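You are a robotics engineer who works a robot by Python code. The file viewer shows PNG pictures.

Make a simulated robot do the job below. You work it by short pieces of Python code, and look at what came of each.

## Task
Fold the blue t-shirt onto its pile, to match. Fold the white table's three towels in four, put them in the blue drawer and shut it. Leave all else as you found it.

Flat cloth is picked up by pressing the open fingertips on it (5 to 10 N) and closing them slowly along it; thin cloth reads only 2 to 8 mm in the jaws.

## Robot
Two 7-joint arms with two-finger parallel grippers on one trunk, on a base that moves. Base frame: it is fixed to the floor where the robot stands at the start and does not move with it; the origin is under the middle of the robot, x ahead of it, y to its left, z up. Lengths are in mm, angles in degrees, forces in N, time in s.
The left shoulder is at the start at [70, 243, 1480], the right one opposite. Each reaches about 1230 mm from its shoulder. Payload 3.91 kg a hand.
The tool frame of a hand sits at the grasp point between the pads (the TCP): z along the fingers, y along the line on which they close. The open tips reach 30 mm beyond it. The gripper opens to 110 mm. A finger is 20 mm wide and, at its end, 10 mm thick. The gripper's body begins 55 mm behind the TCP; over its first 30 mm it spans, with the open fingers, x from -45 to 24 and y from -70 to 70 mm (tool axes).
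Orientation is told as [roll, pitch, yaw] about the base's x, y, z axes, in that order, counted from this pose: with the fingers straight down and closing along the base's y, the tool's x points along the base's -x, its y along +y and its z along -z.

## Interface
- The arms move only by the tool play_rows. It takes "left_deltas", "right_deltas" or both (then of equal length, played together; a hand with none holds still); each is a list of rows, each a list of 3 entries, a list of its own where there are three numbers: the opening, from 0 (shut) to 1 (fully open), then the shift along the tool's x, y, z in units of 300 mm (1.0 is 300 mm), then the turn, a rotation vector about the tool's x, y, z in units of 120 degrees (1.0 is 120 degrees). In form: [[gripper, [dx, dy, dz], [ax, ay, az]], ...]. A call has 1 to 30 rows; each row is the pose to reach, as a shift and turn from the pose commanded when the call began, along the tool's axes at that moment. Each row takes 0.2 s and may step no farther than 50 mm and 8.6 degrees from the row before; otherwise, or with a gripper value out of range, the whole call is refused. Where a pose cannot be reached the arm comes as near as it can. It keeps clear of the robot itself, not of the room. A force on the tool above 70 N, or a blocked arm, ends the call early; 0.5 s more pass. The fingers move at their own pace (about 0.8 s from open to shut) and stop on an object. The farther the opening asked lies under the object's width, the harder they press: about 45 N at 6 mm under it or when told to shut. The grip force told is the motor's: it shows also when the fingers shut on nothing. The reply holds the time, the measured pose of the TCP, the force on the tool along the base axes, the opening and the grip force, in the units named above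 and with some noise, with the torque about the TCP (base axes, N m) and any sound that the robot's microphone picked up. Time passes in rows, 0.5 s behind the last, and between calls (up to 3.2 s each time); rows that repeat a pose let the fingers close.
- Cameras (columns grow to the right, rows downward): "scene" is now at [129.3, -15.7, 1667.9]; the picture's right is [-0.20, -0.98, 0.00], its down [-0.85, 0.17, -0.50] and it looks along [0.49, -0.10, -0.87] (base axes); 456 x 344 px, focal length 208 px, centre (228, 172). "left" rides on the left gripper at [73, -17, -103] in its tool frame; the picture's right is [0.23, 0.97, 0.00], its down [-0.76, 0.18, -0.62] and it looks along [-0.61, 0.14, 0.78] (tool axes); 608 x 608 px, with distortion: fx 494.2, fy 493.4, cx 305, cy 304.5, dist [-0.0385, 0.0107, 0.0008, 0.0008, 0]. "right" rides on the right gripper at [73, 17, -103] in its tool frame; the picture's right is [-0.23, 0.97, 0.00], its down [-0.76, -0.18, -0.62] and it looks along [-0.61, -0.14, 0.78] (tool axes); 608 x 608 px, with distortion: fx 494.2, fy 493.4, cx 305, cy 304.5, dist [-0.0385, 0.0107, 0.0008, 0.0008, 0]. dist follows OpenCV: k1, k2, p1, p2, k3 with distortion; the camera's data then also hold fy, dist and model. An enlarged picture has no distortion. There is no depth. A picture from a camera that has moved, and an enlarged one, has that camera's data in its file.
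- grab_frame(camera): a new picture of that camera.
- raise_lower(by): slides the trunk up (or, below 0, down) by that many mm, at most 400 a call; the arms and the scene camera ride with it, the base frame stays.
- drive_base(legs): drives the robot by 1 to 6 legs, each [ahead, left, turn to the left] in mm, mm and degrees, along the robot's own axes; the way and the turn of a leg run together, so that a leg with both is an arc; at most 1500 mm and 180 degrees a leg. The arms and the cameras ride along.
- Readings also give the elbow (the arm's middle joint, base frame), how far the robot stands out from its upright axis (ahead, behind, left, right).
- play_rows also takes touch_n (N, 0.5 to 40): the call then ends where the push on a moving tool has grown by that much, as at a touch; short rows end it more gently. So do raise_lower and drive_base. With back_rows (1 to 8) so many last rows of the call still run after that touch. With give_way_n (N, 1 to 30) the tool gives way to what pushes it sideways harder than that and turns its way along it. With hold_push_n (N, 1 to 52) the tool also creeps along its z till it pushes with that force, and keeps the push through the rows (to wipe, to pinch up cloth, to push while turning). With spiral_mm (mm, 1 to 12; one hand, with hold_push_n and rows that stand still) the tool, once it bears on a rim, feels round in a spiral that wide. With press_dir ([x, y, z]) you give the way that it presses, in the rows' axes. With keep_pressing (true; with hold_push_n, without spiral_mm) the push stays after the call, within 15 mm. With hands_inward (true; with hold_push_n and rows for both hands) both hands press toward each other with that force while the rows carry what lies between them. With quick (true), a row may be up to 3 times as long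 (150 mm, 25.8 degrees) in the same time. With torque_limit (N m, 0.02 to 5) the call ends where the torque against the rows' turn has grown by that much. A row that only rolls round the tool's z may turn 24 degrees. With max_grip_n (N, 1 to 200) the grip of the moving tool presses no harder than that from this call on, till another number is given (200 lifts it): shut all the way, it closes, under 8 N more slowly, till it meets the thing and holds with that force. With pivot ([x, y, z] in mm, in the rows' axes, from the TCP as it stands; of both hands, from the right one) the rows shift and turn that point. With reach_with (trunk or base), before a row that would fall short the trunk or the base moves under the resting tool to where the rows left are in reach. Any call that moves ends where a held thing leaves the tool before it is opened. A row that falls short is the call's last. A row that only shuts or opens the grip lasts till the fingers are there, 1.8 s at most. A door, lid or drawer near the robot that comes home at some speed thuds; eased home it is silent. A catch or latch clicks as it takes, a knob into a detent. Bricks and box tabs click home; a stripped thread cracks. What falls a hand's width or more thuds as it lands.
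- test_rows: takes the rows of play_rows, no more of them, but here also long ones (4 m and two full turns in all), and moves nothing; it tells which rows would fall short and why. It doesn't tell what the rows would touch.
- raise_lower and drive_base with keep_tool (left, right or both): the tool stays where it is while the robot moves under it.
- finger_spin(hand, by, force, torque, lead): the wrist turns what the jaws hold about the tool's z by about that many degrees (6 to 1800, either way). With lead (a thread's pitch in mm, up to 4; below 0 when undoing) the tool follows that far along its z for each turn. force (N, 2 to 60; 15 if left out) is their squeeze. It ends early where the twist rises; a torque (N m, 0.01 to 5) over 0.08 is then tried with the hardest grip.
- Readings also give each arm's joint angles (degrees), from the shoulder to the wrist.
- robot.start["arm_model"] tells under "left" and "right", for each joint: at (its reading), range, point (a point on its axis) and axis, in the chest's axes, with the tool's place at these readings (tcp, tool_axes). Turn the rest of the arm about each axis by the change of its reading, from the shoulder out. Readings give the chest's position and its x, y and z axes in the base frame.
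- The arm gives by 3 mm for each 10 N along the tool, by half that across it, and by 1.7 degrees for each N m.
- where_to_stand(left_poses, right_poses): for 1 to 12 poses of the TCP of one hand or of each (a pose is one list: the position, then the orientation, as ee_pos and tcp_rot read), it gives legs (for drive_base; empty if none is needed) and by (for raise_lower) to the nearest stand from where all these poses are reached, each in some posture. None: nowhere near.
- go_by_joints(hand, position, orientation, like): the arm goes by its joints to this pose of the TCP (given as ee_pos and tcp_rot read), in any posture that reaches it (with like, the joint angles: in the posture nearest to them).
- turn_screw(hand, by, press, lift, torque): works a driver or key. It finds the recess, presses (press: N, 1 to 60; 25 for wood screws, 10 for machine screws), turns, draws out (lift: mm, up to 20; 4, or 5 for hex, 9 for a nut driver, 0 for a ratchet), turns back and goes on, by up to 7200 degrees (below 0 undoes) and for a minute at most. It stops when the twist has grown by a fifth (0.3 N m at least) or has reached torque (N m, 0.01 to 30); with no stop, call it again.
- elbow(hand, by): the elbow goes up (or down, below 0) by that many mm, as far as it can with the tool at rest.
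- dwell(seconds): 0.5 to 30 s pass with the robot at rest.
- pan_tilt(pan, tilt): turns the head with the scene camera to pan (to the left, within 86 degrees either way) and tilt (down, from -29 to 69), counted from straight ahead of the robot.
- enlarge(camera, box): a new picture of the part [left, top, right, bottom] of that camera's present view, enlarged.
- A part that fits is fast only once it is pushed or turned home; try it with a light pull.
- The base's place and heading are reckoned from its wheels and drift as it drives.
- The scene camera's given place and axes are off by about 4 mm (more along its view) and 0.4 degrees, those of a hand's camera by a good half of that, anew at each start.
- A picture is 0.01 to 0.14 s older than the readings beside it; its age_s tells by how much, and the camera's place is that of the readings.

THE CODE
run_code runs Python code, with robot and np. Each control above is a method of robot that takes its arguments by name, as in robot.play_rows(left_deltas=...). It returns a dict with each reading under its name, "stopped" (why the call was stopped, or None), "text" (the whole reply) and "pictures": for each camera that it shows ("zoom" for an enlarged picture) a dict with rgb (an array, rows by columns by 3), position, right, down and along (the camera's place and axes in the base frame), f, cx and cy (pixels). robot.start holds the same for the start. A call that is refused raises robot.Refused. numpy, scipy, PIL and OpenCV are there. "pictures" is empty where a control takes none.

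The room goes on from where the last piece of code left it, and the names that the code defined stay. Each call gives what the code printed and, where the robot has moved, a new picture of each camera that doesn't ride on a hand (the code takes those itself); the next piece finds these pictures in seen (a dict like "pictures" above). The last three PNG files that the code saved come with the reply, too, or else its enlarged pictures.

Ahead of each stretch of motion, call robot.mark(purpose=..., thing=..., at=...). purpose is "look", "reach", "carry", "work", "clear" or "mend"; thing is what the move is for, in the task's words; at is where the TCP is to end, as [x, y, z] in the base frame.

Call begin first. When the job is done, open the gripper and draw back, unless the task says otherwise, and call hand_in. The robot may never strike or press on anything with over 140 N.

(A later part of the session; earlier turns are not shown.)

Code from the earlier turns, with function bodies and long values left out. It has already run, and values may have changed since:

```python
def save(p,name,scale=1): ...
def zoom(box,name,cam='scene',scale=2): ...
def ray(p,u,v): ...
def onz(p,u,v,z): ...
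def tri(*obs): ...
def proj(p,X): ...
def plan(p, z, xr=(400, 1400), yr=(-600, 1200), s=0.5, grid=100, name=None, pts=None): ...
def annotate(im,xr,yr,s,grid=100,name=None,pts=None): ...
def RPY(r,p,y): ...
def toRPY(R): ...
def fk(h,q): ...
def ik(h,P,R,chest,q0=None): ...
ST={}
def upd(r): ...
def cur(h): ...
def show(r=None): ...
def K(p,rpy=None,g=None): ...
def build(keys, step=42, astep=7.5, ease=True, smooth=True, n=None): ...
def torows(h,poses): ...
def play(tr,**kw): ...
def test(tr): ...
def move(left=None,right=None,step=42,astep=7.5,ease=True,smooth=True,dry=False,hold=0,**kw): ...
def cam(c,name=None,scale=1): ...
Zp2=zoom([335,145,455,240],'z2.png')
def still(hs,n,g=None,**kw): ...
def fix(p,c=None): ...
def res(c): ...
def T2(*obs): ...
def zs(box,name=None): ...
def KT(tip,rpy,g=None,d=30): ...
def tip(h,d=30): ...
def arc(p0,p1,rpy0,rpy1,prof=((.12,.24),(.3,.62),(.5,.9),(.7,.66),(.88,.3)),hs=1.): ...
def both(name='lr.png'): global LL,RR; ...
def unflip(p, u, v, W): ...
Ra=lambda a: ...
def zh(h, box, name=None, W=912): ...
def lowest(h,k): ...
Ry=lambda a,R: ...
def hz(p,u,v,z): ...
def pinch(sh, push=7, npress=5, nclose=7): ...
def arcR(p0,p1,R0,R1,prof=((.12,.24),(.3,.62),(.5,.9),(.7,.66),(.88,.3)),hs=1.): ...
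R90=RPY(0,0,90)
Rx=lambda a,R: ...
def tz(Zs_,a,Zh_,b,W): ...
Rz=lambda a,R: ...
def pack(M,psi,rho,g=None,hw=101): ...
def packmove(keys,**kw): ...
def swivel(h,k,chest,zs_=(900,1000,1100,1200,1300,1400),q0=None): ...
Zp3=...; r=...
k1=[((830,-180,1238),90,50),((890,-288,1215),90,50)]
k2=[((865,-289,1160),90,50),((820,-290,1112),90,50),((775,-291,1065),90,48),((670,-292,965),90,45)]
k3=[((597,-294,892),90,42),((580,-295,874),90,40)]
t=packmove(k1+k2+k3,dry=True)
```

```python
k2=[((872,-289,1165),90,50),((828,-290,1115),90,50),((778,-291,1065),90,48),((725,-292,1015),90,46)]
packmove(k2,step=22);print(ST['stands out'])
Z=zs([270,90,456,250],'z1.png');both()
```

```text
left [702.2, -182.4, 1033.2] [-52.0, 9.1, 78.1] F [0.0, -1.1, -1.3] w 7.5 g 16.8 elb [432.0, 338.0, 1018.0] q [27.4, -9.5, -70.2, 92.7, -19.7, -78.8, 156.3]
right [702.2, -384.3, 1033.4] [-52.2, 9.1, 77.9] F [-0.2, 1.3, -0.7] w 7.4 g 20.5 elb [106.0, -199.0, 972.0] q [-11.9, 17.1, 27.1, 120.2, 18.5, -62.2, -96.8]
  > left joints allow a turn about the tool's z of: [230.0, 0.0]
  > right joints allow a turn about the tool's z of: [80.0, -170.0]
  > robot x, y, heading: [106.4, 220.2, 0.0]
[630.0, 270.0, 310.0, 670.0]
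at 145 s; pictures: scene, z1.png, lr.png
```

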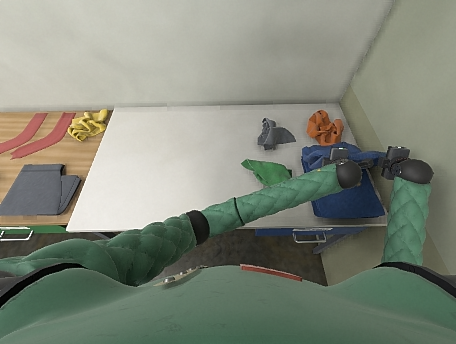

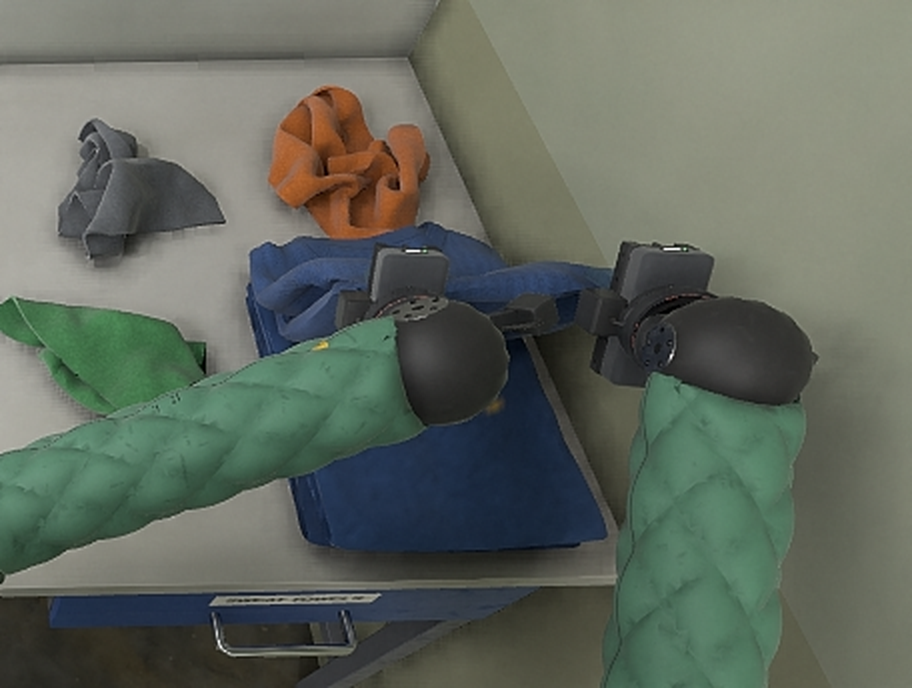

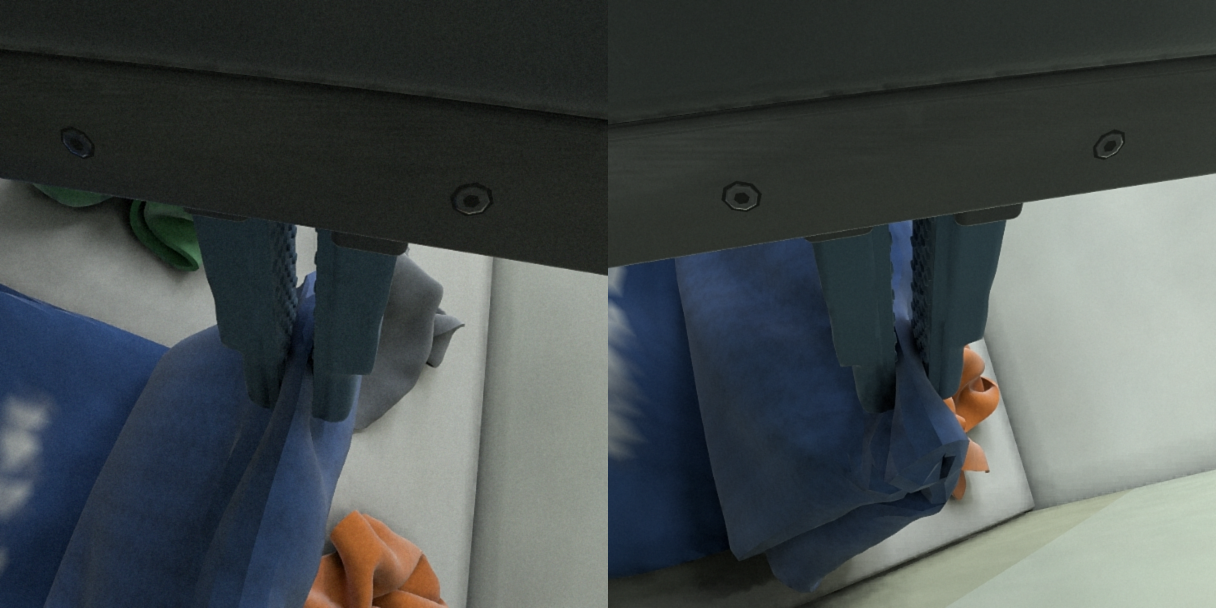

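```python
k3=[((665,-293,960),90,44),((610,-294,905),90,42),((588,-295,884),90,40)]
packmove(k3,step=22);print(ST['stands out'])
Z=zs([280,120,430,245],'z1.png');both()
plan(Z,862,xr=(450,950),yr=(-520,-50),s=1.6,grid=50,name='p2.png');
```

```text
left [567.5, -185.9, 904.2] [-45.8, 10.5, 79.5] F [0.5, -0.9, -0.9] w 7.4 g 15.5 elb [386.0, 363.0, 990.1] q [22.5, -6.6, -82.8, 90.6, -20.8, -79.1, 170.6]
right [567.3, -388.7, 905.6] [-45.7, 10.5, 79.4] F [0.4, 1.5, -0.3] w 7.4 g 19.9 elb [-34.0, -163.9, 1002.0] q [-27.5, 13.1, 29.4, 118.4, 21.7, -51.5, -101.6]
  > left joints allow a turn about the tool's z of: [180.0, 0.0]
  > right joints allow a turn about the tool's z of: [70.0, -180.0]
  > robot x, y, heading: [106.4, 220.2, 0.0]
[490.0, 270.0, 310.0, 680.0]
at 148 s; pictures: scene, z1.png, lr.png, p2.png
```

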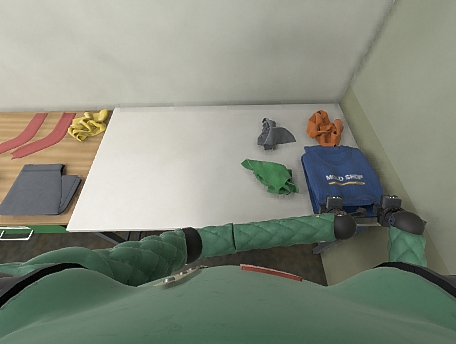

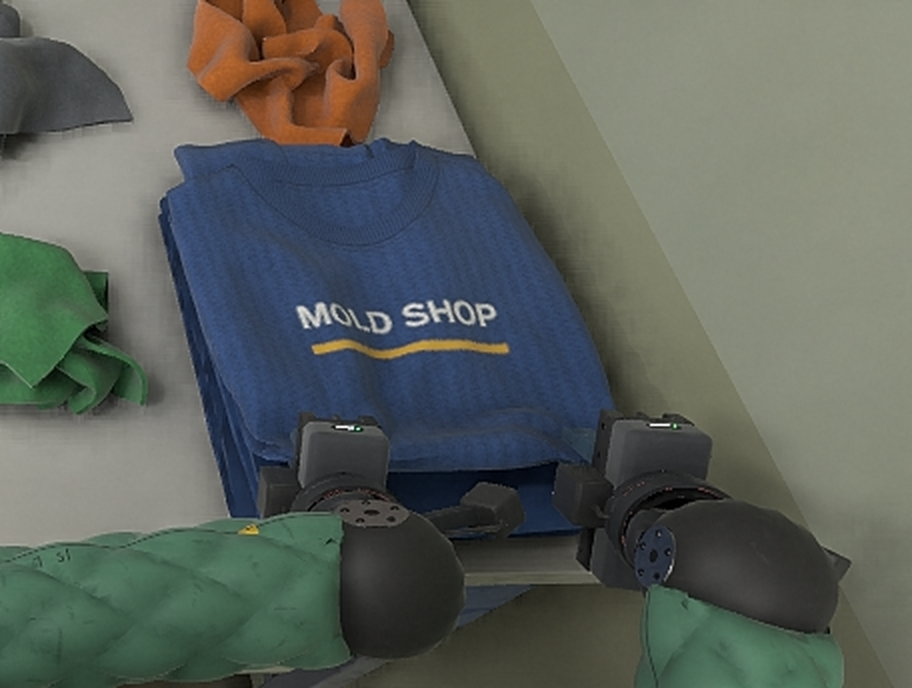

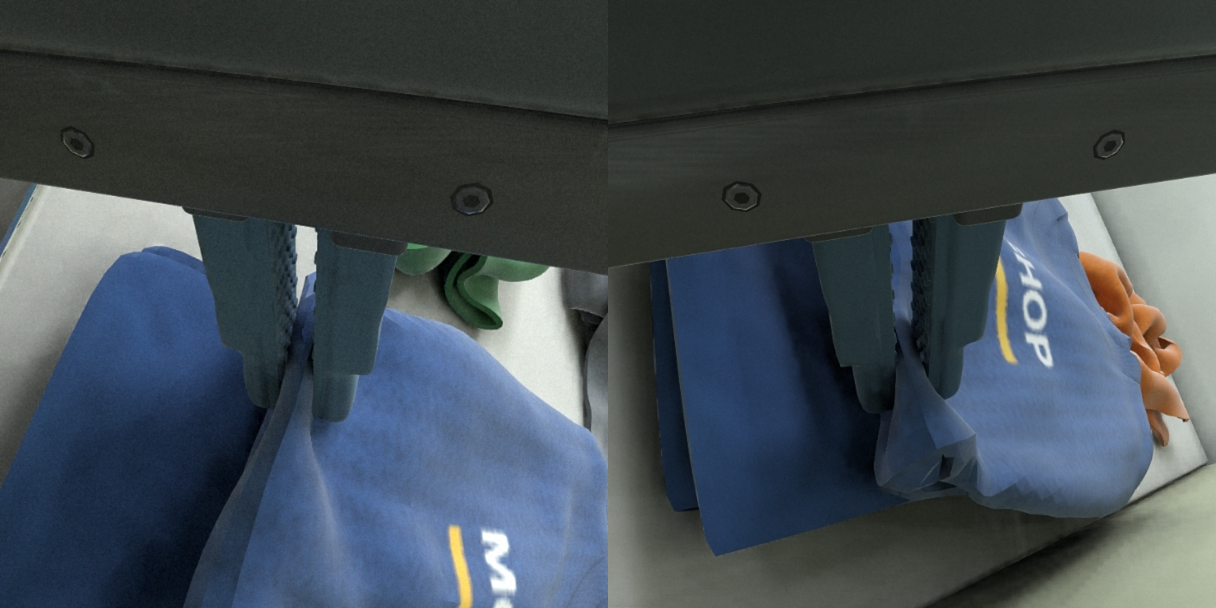

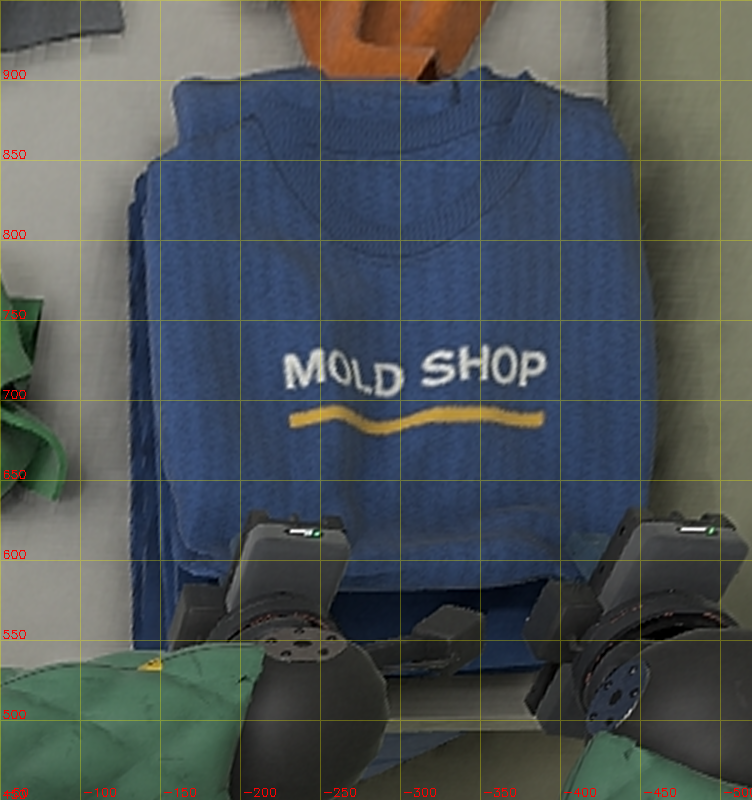

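```python
print(tri(unflip(RR,716-608,556,608),(Zp2,796/2,583/2)) if False else '')
packmove([((574,-294,874),90,42),((566,-293,867),90,45)],step=12)
robot.mark(purpose='clear',thing='blue t-shirt',at=[470,-290,990])
still(['left','right'],0,g=[.12,.25,.25])
packmove([((535,-293,880),90,45,.27),((490,-280,950),90,45,.3)],step=25)
Z=zs([280,120,430,245],'z1.png');both()
plan(Z,868,xr=(450,950),yr=(-520,-50),s=1.6,grid=50,name='p2.png');
```

```text
left [548.3, -185.0, 890.9] [-49.6, 10.0, 78.6] F [0.6, -0.5, -0.5] w 7.5 g 16.4 elb [371.0, 366.0, 984.0] q [20.9, -6.3, -84.8, 89.8, -26.4, -77.8, 172.6]
right [543.3, -385.9, 888.1] [-51.2, 9.6, 78.3] F [1.3, 3.0, 6.2] w 7.5 g 20.7 elb [-63.0, -143.0, 1011.0] q [-30.7, 10.8, 30.0, 117.2, 24.6, -41.6, -104.0]
  > left hand out of reach, approached as far as the arm can: row 4 (row 4: the arm would meet the robot's body; short by 6.0 mm and 2.0 degrees)
  > left joints allow a turn about the tool's z of: [170.0, 0.0]
  > right joints allow a turn about the tool's z of: [50.0, -190.0]
  > robot x, y, heading: [106.4, 220.2, 0.0]
left [548.7, -184.4, 893.4] [-49.8, 9.8, 78.6] F [3.1, 0.6, 5.9] w 26.8 g 0.1 elb [371.0, 366.0, 984.0] q [20.9, -6.3, -84.8, 90.0, -26.6, -78.0, 172.4]
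right [544.0, -386.0, 892.8] [-51.7, 9.2, 78.2] F [2.6, 0.7, 11.0] w 26.1 g 0.0 elb [-64.0, -145.0, 1012.0] q [-30.8, 11.0, 30.2, 117.4, 25.2, -41.5, -103.8]
  > left joints allow a turn about the tool's z of: [170.0, 0.0]
  > right joints allow a turn about the tool's z of: [50.0, -190.0]
  > robot x, y, heading: [106.4, 220.2, 0.0]
left [547.1, -185.1, 893.3] [-49.8, 9.9, 78.5] F [1.4, 0.6, 6.0] w 26.9 g 0.0 elb [371.0, 365.0, 984.0] q [20.8, -6.4, -84.9, 90.0, -26.6, -78.0, 172.4]
right [535.1, -386.2, 892.8] [-51.8, 9.5, 78.1] F [6.2, 2.1, 15.0] w 26.8 g 0.0 elb [-73.0, -145.0, 1017.0] q [-31.9, 11.0, 30.4, 117.8, 25.5, -40.7, -103.8]
  > left hand out of reach, approached as far as the arm can: row 1 (row 1: the arm would meet the robot's body; short by 11.0 mm and 0.0 degrees)
  > left joints allow a turn about the tool's z of: [170.0, 0.0]
  > right joints allow a turn about the tool's z of: [50.0, -190.0]
  > robot x, y, heading: [106.4, 220.2, 0.0]
at 158 s; pictures: scene, z1.png, lr.png, p2.png
```

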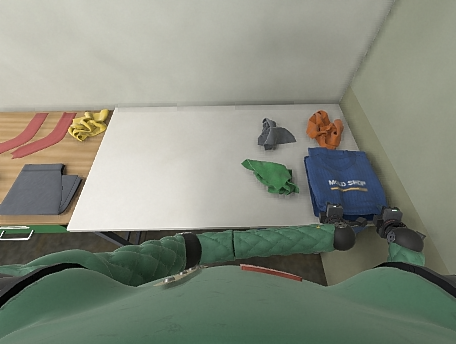

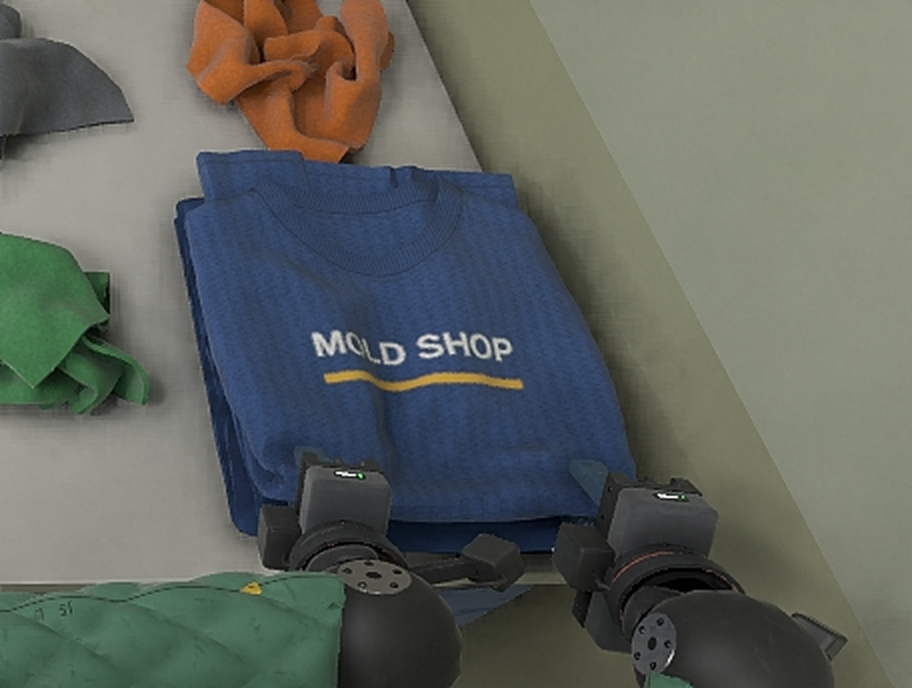

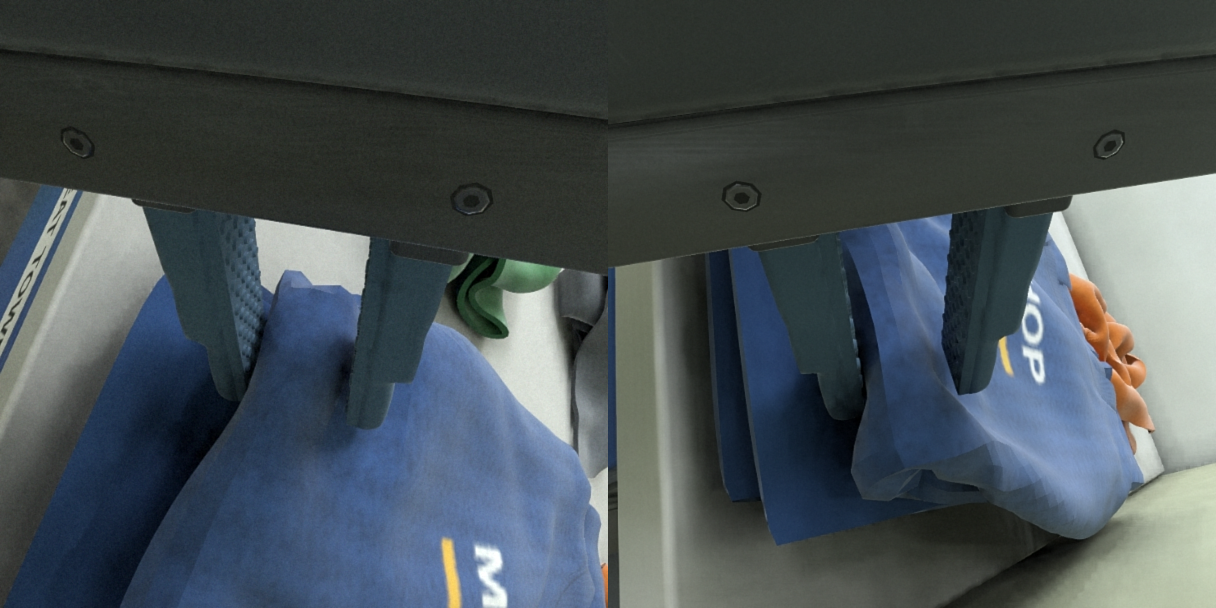

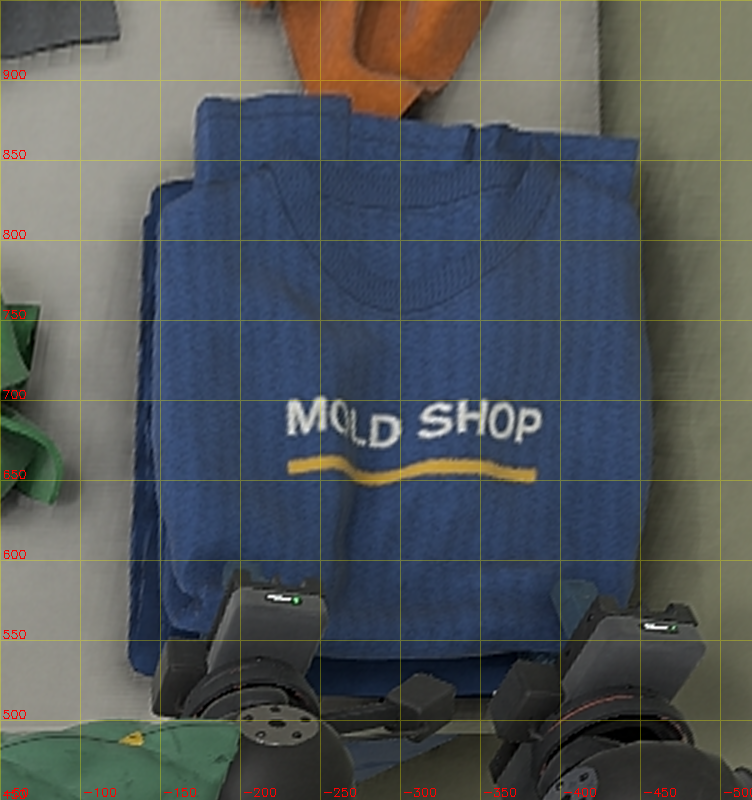

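```python
Pl,Rl=cur('left');Pr,Rr_=cur('right')
l=[(Pl+[0,8,30],Rl,.27),(Pl+[10,60,85],RPY(-35,5,70),.3),(Pl+[60,260,130],RPY(-10,-10,40),.36)]
r_=[(Pr+[-5,0,30],Rr_,.27),(Pr+[-12,12,85],RPY(-45,9,78),.3),(Pr+[-10,40,130],RPY(-40,9,78),.36)]
t=move(left=l,right=r_,dry=True)
if 'every row' in t['text']:
    move(left=l,right=r_,step=30);print(ST['stands out'])
    Z=zs([280,120,430,245],'z1.png');both()
    plan(Z,875,xr=(450,950),yr=(-520,-50),s=1.6,grid=50,name='p2.png');
```

```text
10 rows: every row is in reach
left [607.5, 75.6, 1020.0] [-9.9, -9.8, 39.9] F [0.3, 0.1, -0.2] w 39.9 g 0.0 elb [458.0, 538.0, 1023.0] q [30.0, 11.7, -67.2, 117.8, 21.2, -110.5, 113.8]
right [525.4, -345.7, 1016.4] [-39.3, 9.4, 78.5] F [-0.3, 0.6, -0.1] w 39.8 g 0.1 elb [-55.0, -175.0, 1016.0] q [-30.1, 14.2, 32.3, 134.0, 21.5, -71.1, -94.4]
  > left joints allow a turn about the tool's z of: [350.0, -90.0]
  > right joints allow a turn about the tool's z of: [70.0, -140.0]
  > robot x, y, heading: [106.4, 220.2, 0.0]
[540.0, 270.0, 400.0, 630.0]
at 162 s; pictures: scene, z1.png, lr.png, p2.png
```

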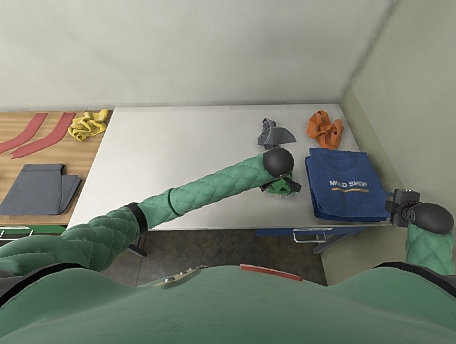

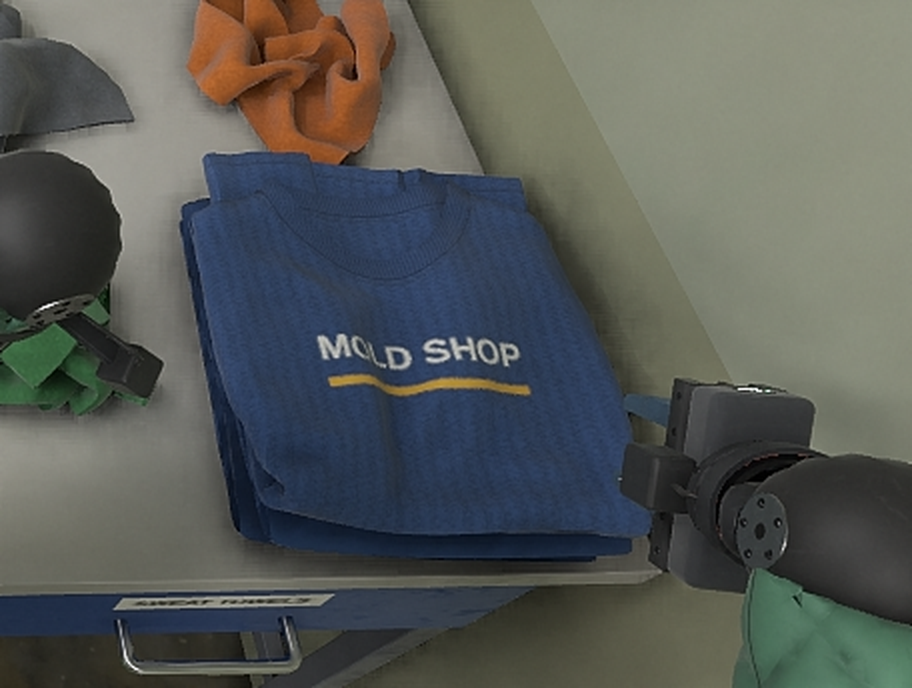

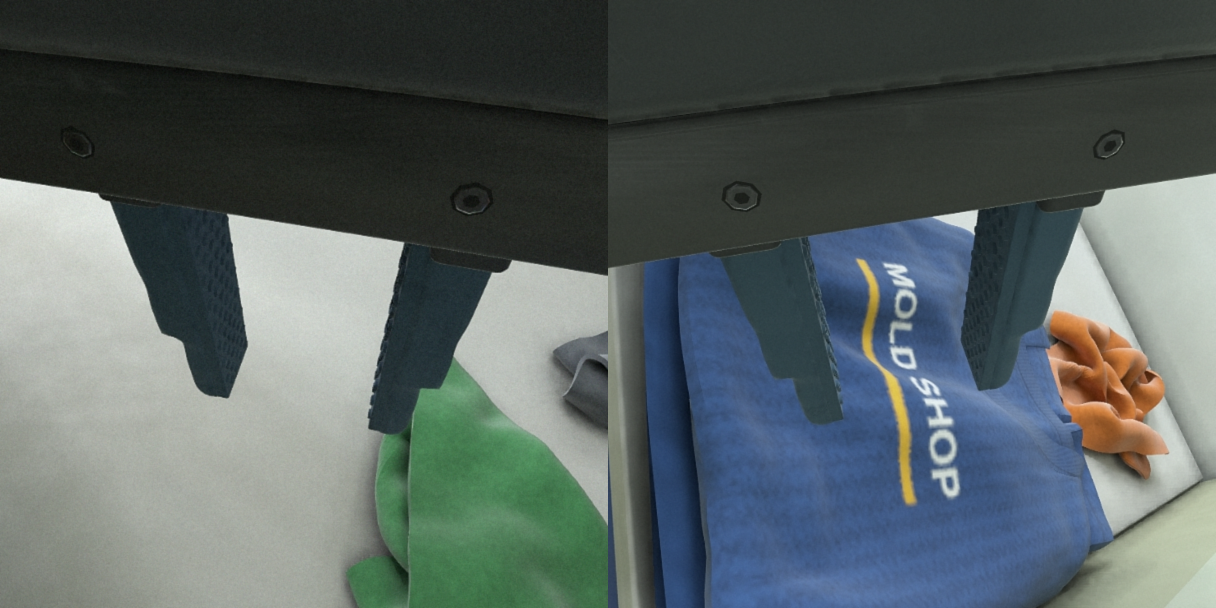

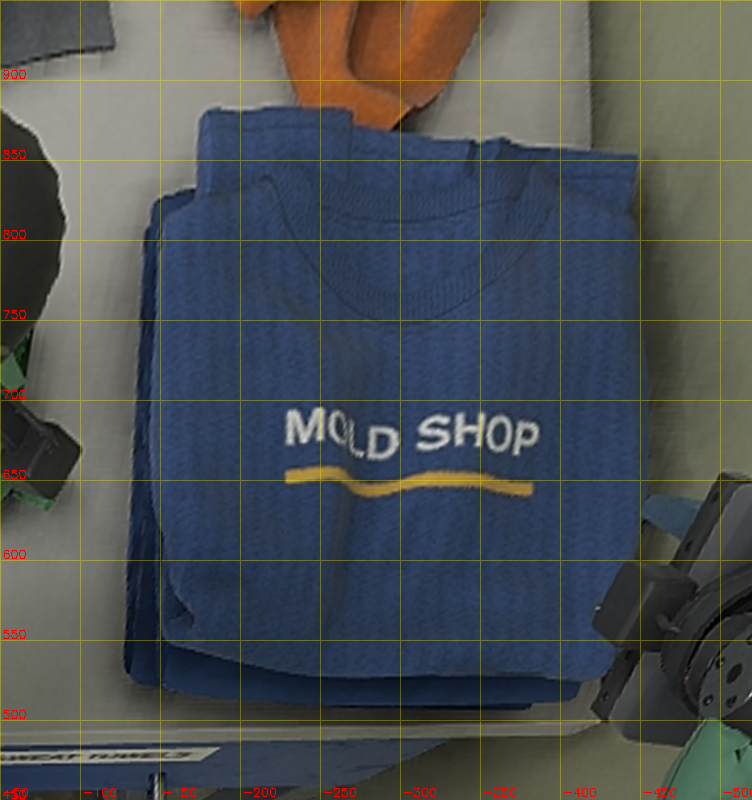

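```python
for nm,a,b in [('line R',(530,391),(910,503)),('line L',(329,380),(861,260)),('hem R',(521,179),(1113,541)),('collar R',(447,181),(1083,447)),('P',(520,352),(953,497))]:
    print(nm,tri((Z,a[0]/2,a[1]/2),unflip(RR,b[0]-608,b[1],608)))
ZR=zh('right',[0,200,608,608],'z2.png')
Z2=zs([300,140,400,230],'z1.png')
```

```text
line R (array([ 642.3, -383.7,  873. ]), [1.4, 1.4])
line L (array([ 647.3, -224.4,  882. ]), [1.5, 1.5])
hem R (array([ 856.7, -456.1,  867.1]), [0.5, 0.5])
collar R (array([ 843.2, -378.8,  881.3]), [1.1, 1.1])
P (array([ 676.6, -387.2,  874.5]), [1.2, 1.2])
at 162 s; pictures: z2.png, z1.png
```

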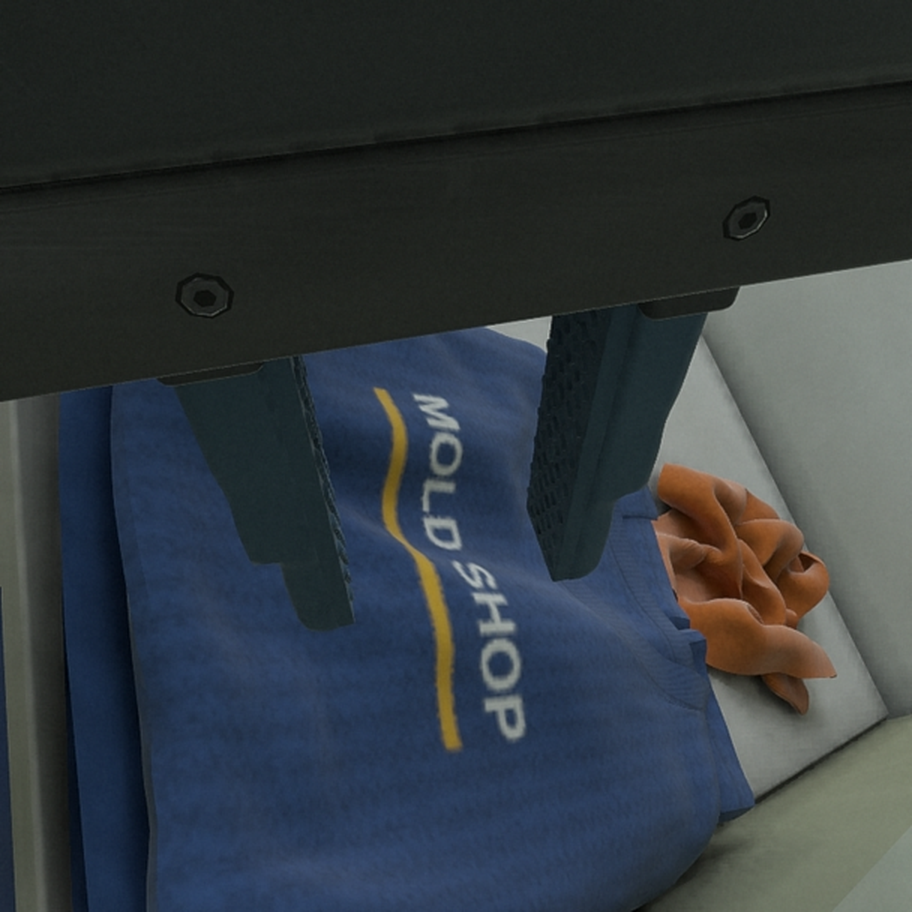

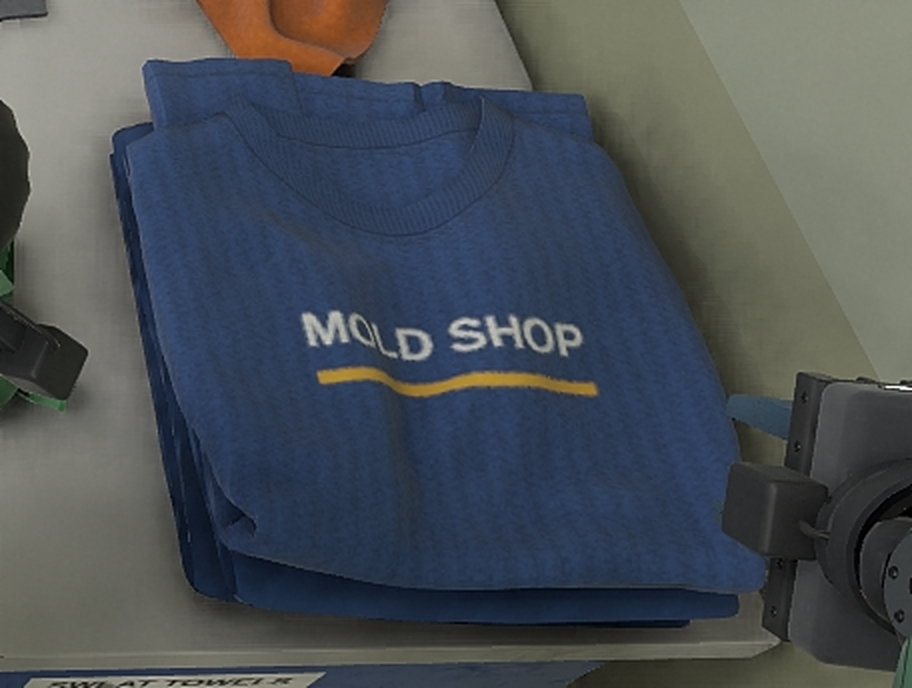

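```python
robot.mark(purpose='reach',thing='green towel',at=[720,290,1000])
l=[KT([700,290,975],(0,-15,-25),.45)]
r_=[KT([545,-260,1020],RPY(-25,0,60),.4),KT([560,-130,1000],(0,-15,25),.45)]
t=move(left=l*2,right=r_,dry=True)
l=[KT([655,190,990],(-5,-12,10),.4),KT([700,290,975],(0,-15,-25),.45)]
move(left=l,right=r_);print(ST['stands out'])
both()
Zg=zs([232,148,312,208],'z1.png')
Zo=zs([250,100,360,160],'z2.png')
```

```text
16 rows: every row is in reach
left [693.2, 293.0, 1003.1] [-0.1, -15.3, -24.8] F [0.2, 0.3, -0.2] w 48.9 g 0.0 elb [479.0, 786.0, 1168.0] q [42.5, 40.5, -72.3, 122.4, 40.5, -85.1, 49.6]
right [553.6, -133.2, 1029.0] [0.0, -14.6, 25.0] F [-0.2, 0.4, 0.1] w 49.8 g 0.1 elb [98.0, -40.0, 945.0] q [-12.2, 0.5, 19.1, 138.5, 16.0, -115.0, -34.8]
  > left joints allow a turn about the tool's z of: [270.0, -180.0]
  > right joints allow a turn about the tool's z of: [210.0, -200.0]
  > robot x, y, heading: [106.4, 220.2, 0.0]
[620.0, 270.0, 660.0, 420.0]
at 166 s; pictures: scene, lr.png, z1.png, z2.png
```

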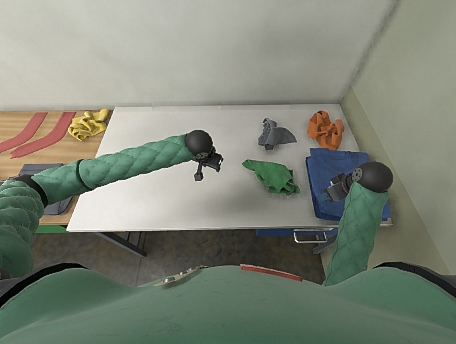

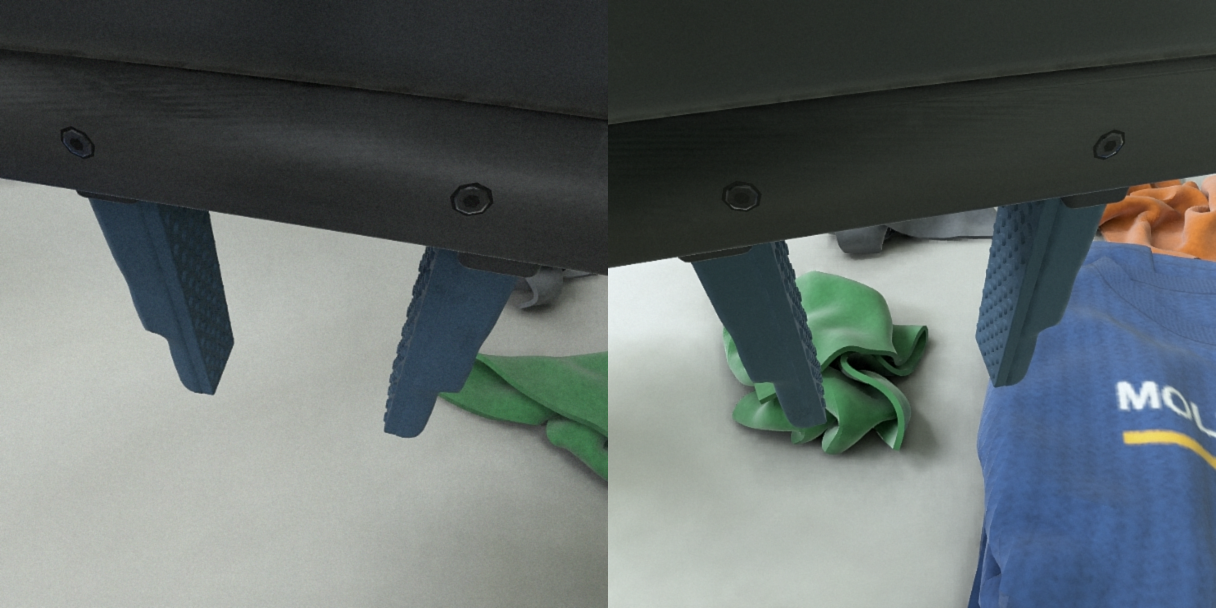

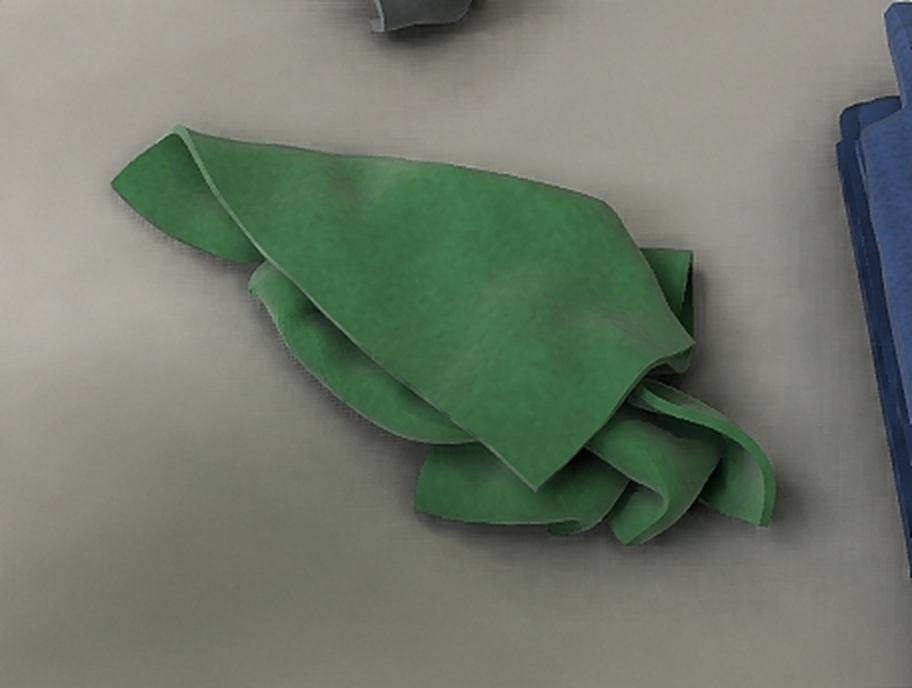

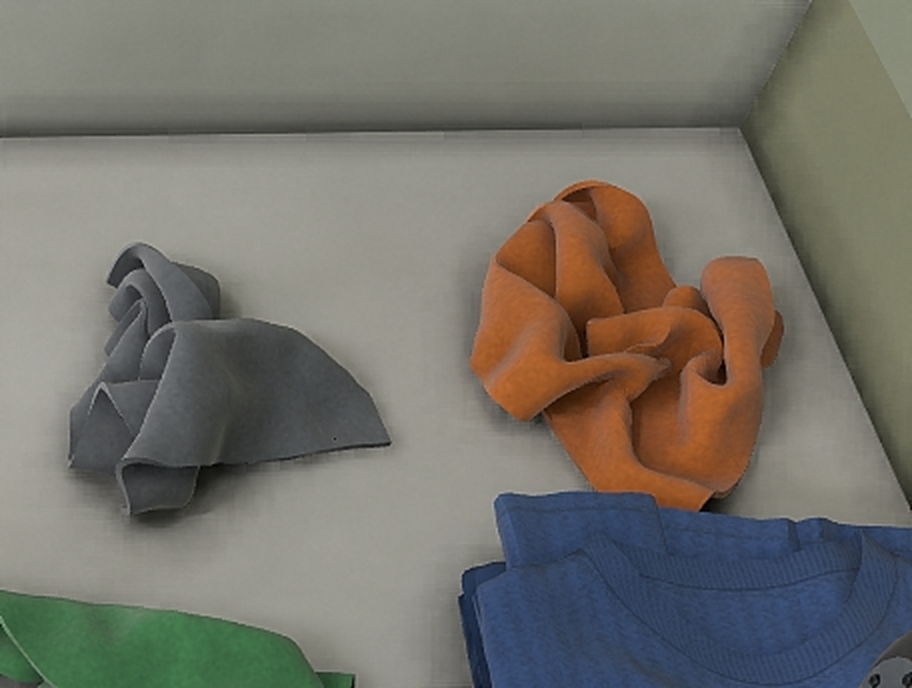

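```python
ZR=zh('right',[100,250,340,490],'z2.png')
ZL=zh('left',[408,300,608,500],'z1.png')
plan(Zg,845,xr=(600,900),yr=(-130,200),s=2.6,grid=50,name='p0.png');
```

```text
at 166 s; pictures: z2.png, z1.png, p0.png
```

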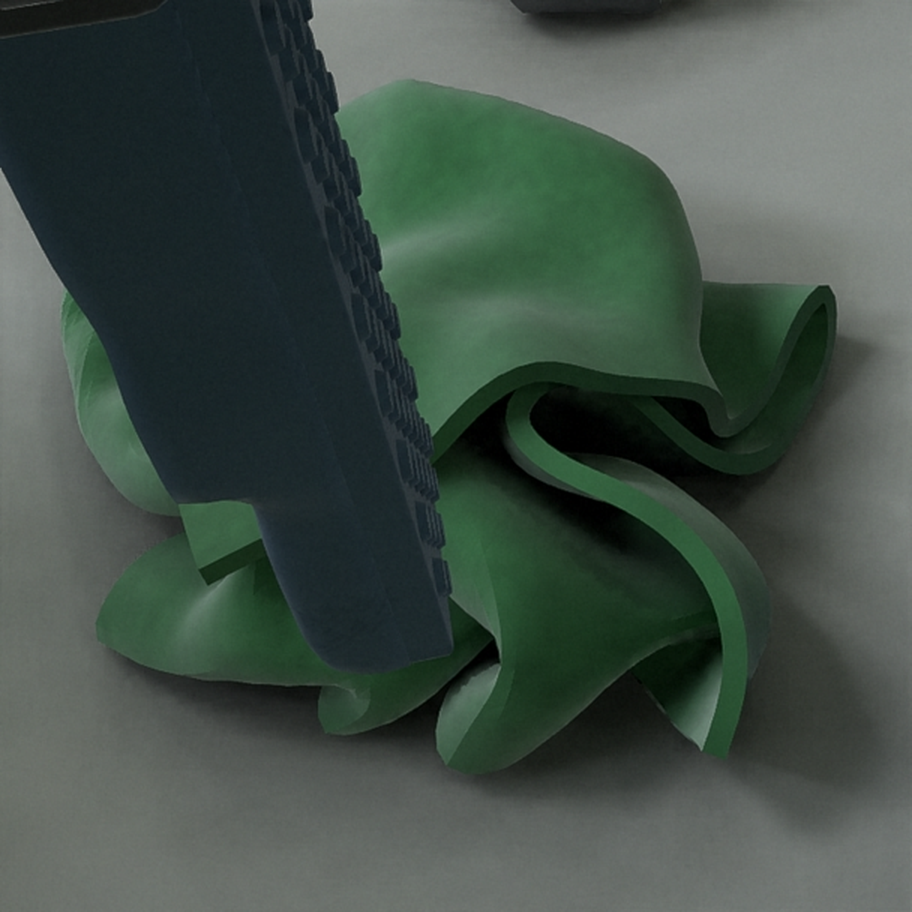

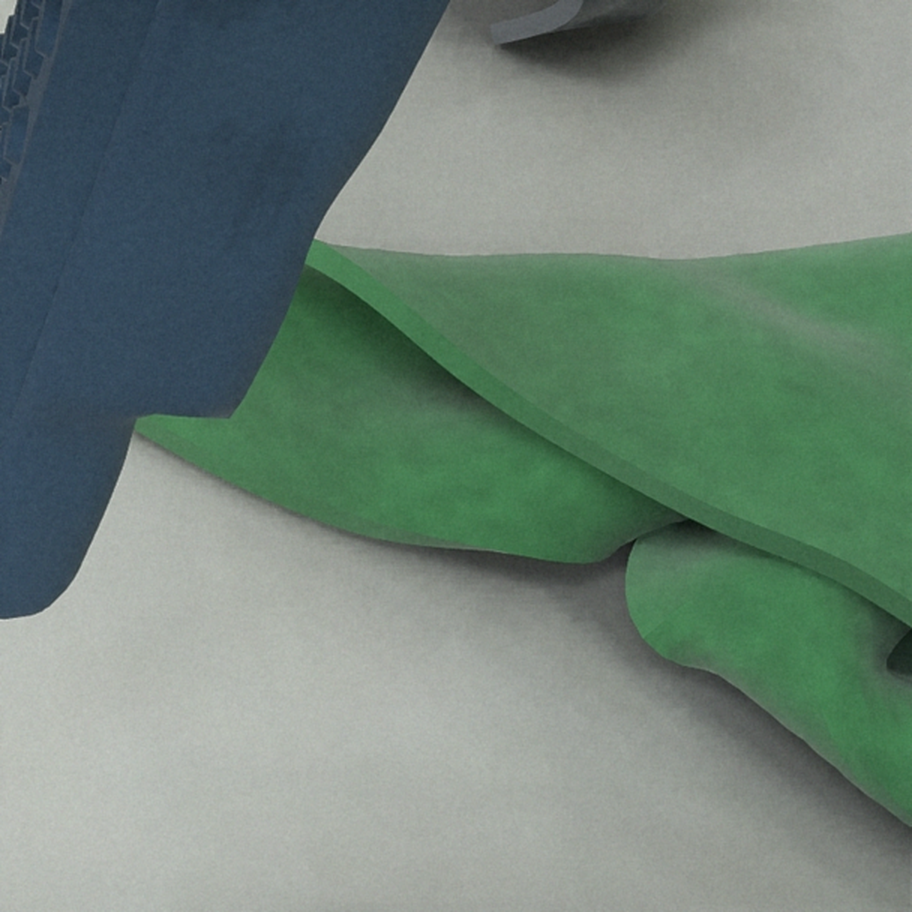

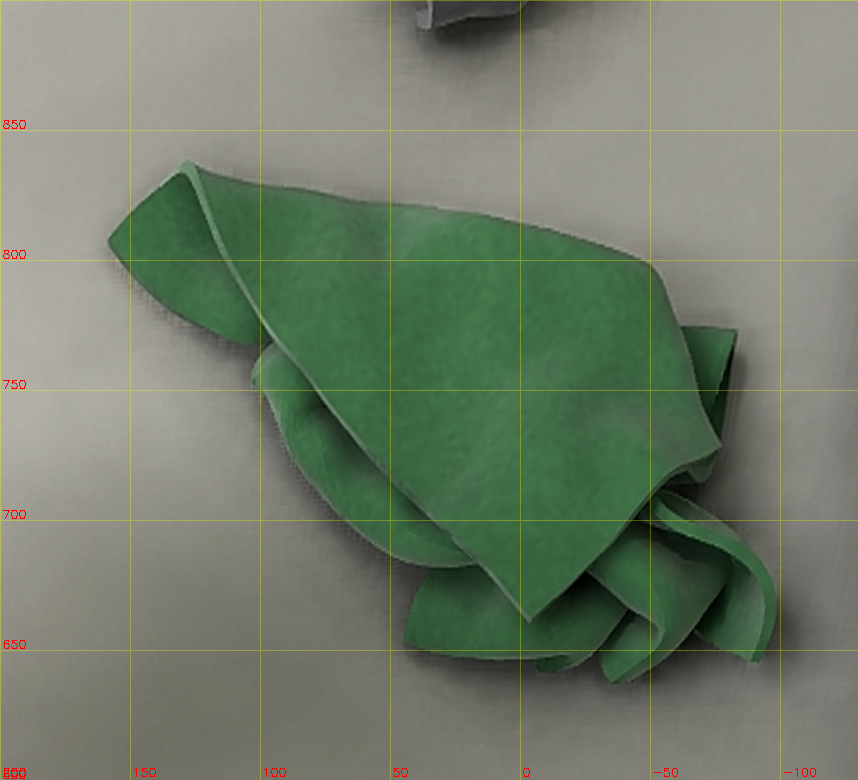

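```python
print('B',tz(Zg,(535,486),ZR,(201,570),912))
print('edge hump',tz(Zg,(660,357),ZR,(545,363),912))
print('D',tz(Zg,(764,526),ZR,(715,754),912))
print('under',tz(Zg,(416,510),ZR,(98,637),912))
print('C',onz(Zg,110/2,183/2,824),onz(*unflip(ZL,135,428,912),822))
print('edge pt',tz(Zg,(267,262),ZL,(680,512),912),tz(Zg,(180,127),ZL,(310,242),912))
```

```text
B (array([652. ,   1.5, 864.9]), [0.4, 0.4])
edge hump (array([699.8, -49.9, 879.6]), [1.3, 1.3])
D (array([646.6, -92.1, 841.3]), [0.4, 0.4])
under (array([662.1,  39.6, 825.8]), [0.4, 0.4])
C [821.49848706 156.82348203 824.        ] [816.83029655 153.61465023 822.        ]
edge pt (array([768.3,  94.2, 844.9]), [0.9, 0.9]) (array([826.7, 127.6, 854.2]), [2.7, 2.7])
at 166 s; pictures: none, as the robot has not moved
```

```python
Rb=Rz(-3,Ry(-58,R90))
robot.mark(purpose='reach',thing='green towel',at=[653,1,880])
ks=[KT([600,-40,930],Rz(-5,Ry(-40,RPY(0,0,65))),.38),KT([630,3,868],Rb,.34)]
print(lowest('right',KT([678,0,864],Rb)))
t=move(right=ks+[KT([678,0,864],Rb,.34)],dry=True)
if 'every row' in t['text']:
    move(right=ks);both()
```

```text
849.6797707288727
13 rows: every row is in reach
left [693.2, 293.1, 1003.1] [-0.1, -15.3, -24.8] F [0.5, 0.4, -0.4] w 48.9 g 0.1 elb [479.0, 786.0, 1168.0] q [42.6, 40.5, -72.3, 122.3, 40.6, -85.0, 49.5]
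right [605.1, 4.1, 883.5] [-58.2, -0.1, 87.0] F [-0.5, 0.6, -0.4] w 36.8 g 0.1 elb [-42.0, -127.0, 995.9] q [-28.3, 11.8, -11.8, 123.3, -21.9, -39.2, -58.3]
  > right joints allow a turn about the tool's z of: [40.0, -220.0]
  > robot x, y, heading: [106.4, 220.2, 0.0]
at 169 s; pictures: scene, lr.png
```

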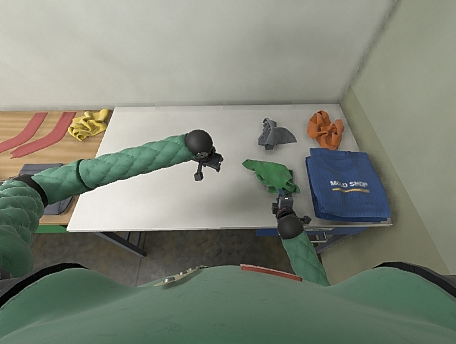

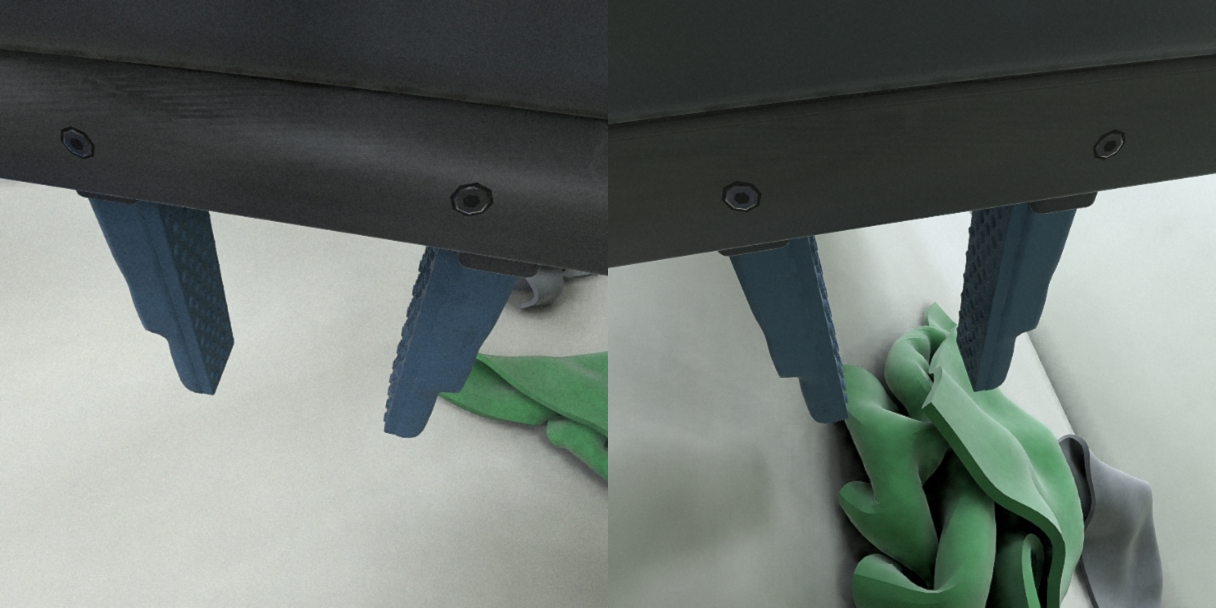

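```python
print(tri(unflip(RR,930-608,400,608),unflip(ZR,201,570,912)))
move(right=[KT([674,1,865],Rb,.34)],step=18)
still(['right'],0,g=[.25,.15,.05,0,0])
both()
```

```text
(array([653.6,   4.4, 862.3]), [1.1, 1.1])
left [693.2, 292.9, 1003.2] [-0.1, -15.3, -24.8] F [0.4, 0.2, -0.4] w 48.9 g 0.0 elb [479.0, 786.0, 1168.0] q [42.6, 40.5, -72.3, 122.4, 40.6, -85.0, 49.6]
right [648.5, 2.2, 881.3] [-58.2, -0.1, 86.9] F [-0.3, 1.0, -0.3] w 36.8 g 0.0 elb [1.0, -128.0, 979.0] q [-23.4, 12.0, -12.0, 120.3, -19.7, -40.7, -59.3]
  > right joints allow a turn about the tool's z of: [40.0, -220.0]
  > robot x, y, heading: [106.3, 220.2, 0.0]
left [693.2, 293.1, 1003.1] [-0.1, -15.3, -24.8] F [0.5, 0.2, -0.4] w 48.9 g 0.0 elb [479.0, 786.0, 1168.0] q [42.6, 40.5, -72.3, 122.3, 40.6, -85.0, 49.6]
right [648.0, 1.9, 880.9] [-57.9, 0.1, 86.9] F [-0.3, 0.8, -0.7] w 2.7 g 45.0 elb [2.0, -129.0, 979.0] q [-23.3, 12.1, -12.1, 120.3, -19.7, -41.1, -59.4]
  > right joints allow a turn about the tool's z of: [40.0, -220.0]
  > robot x, y, heading: [106.4, 220.2, 0.0]
at 177 s; pictures: scene, lr.png
```

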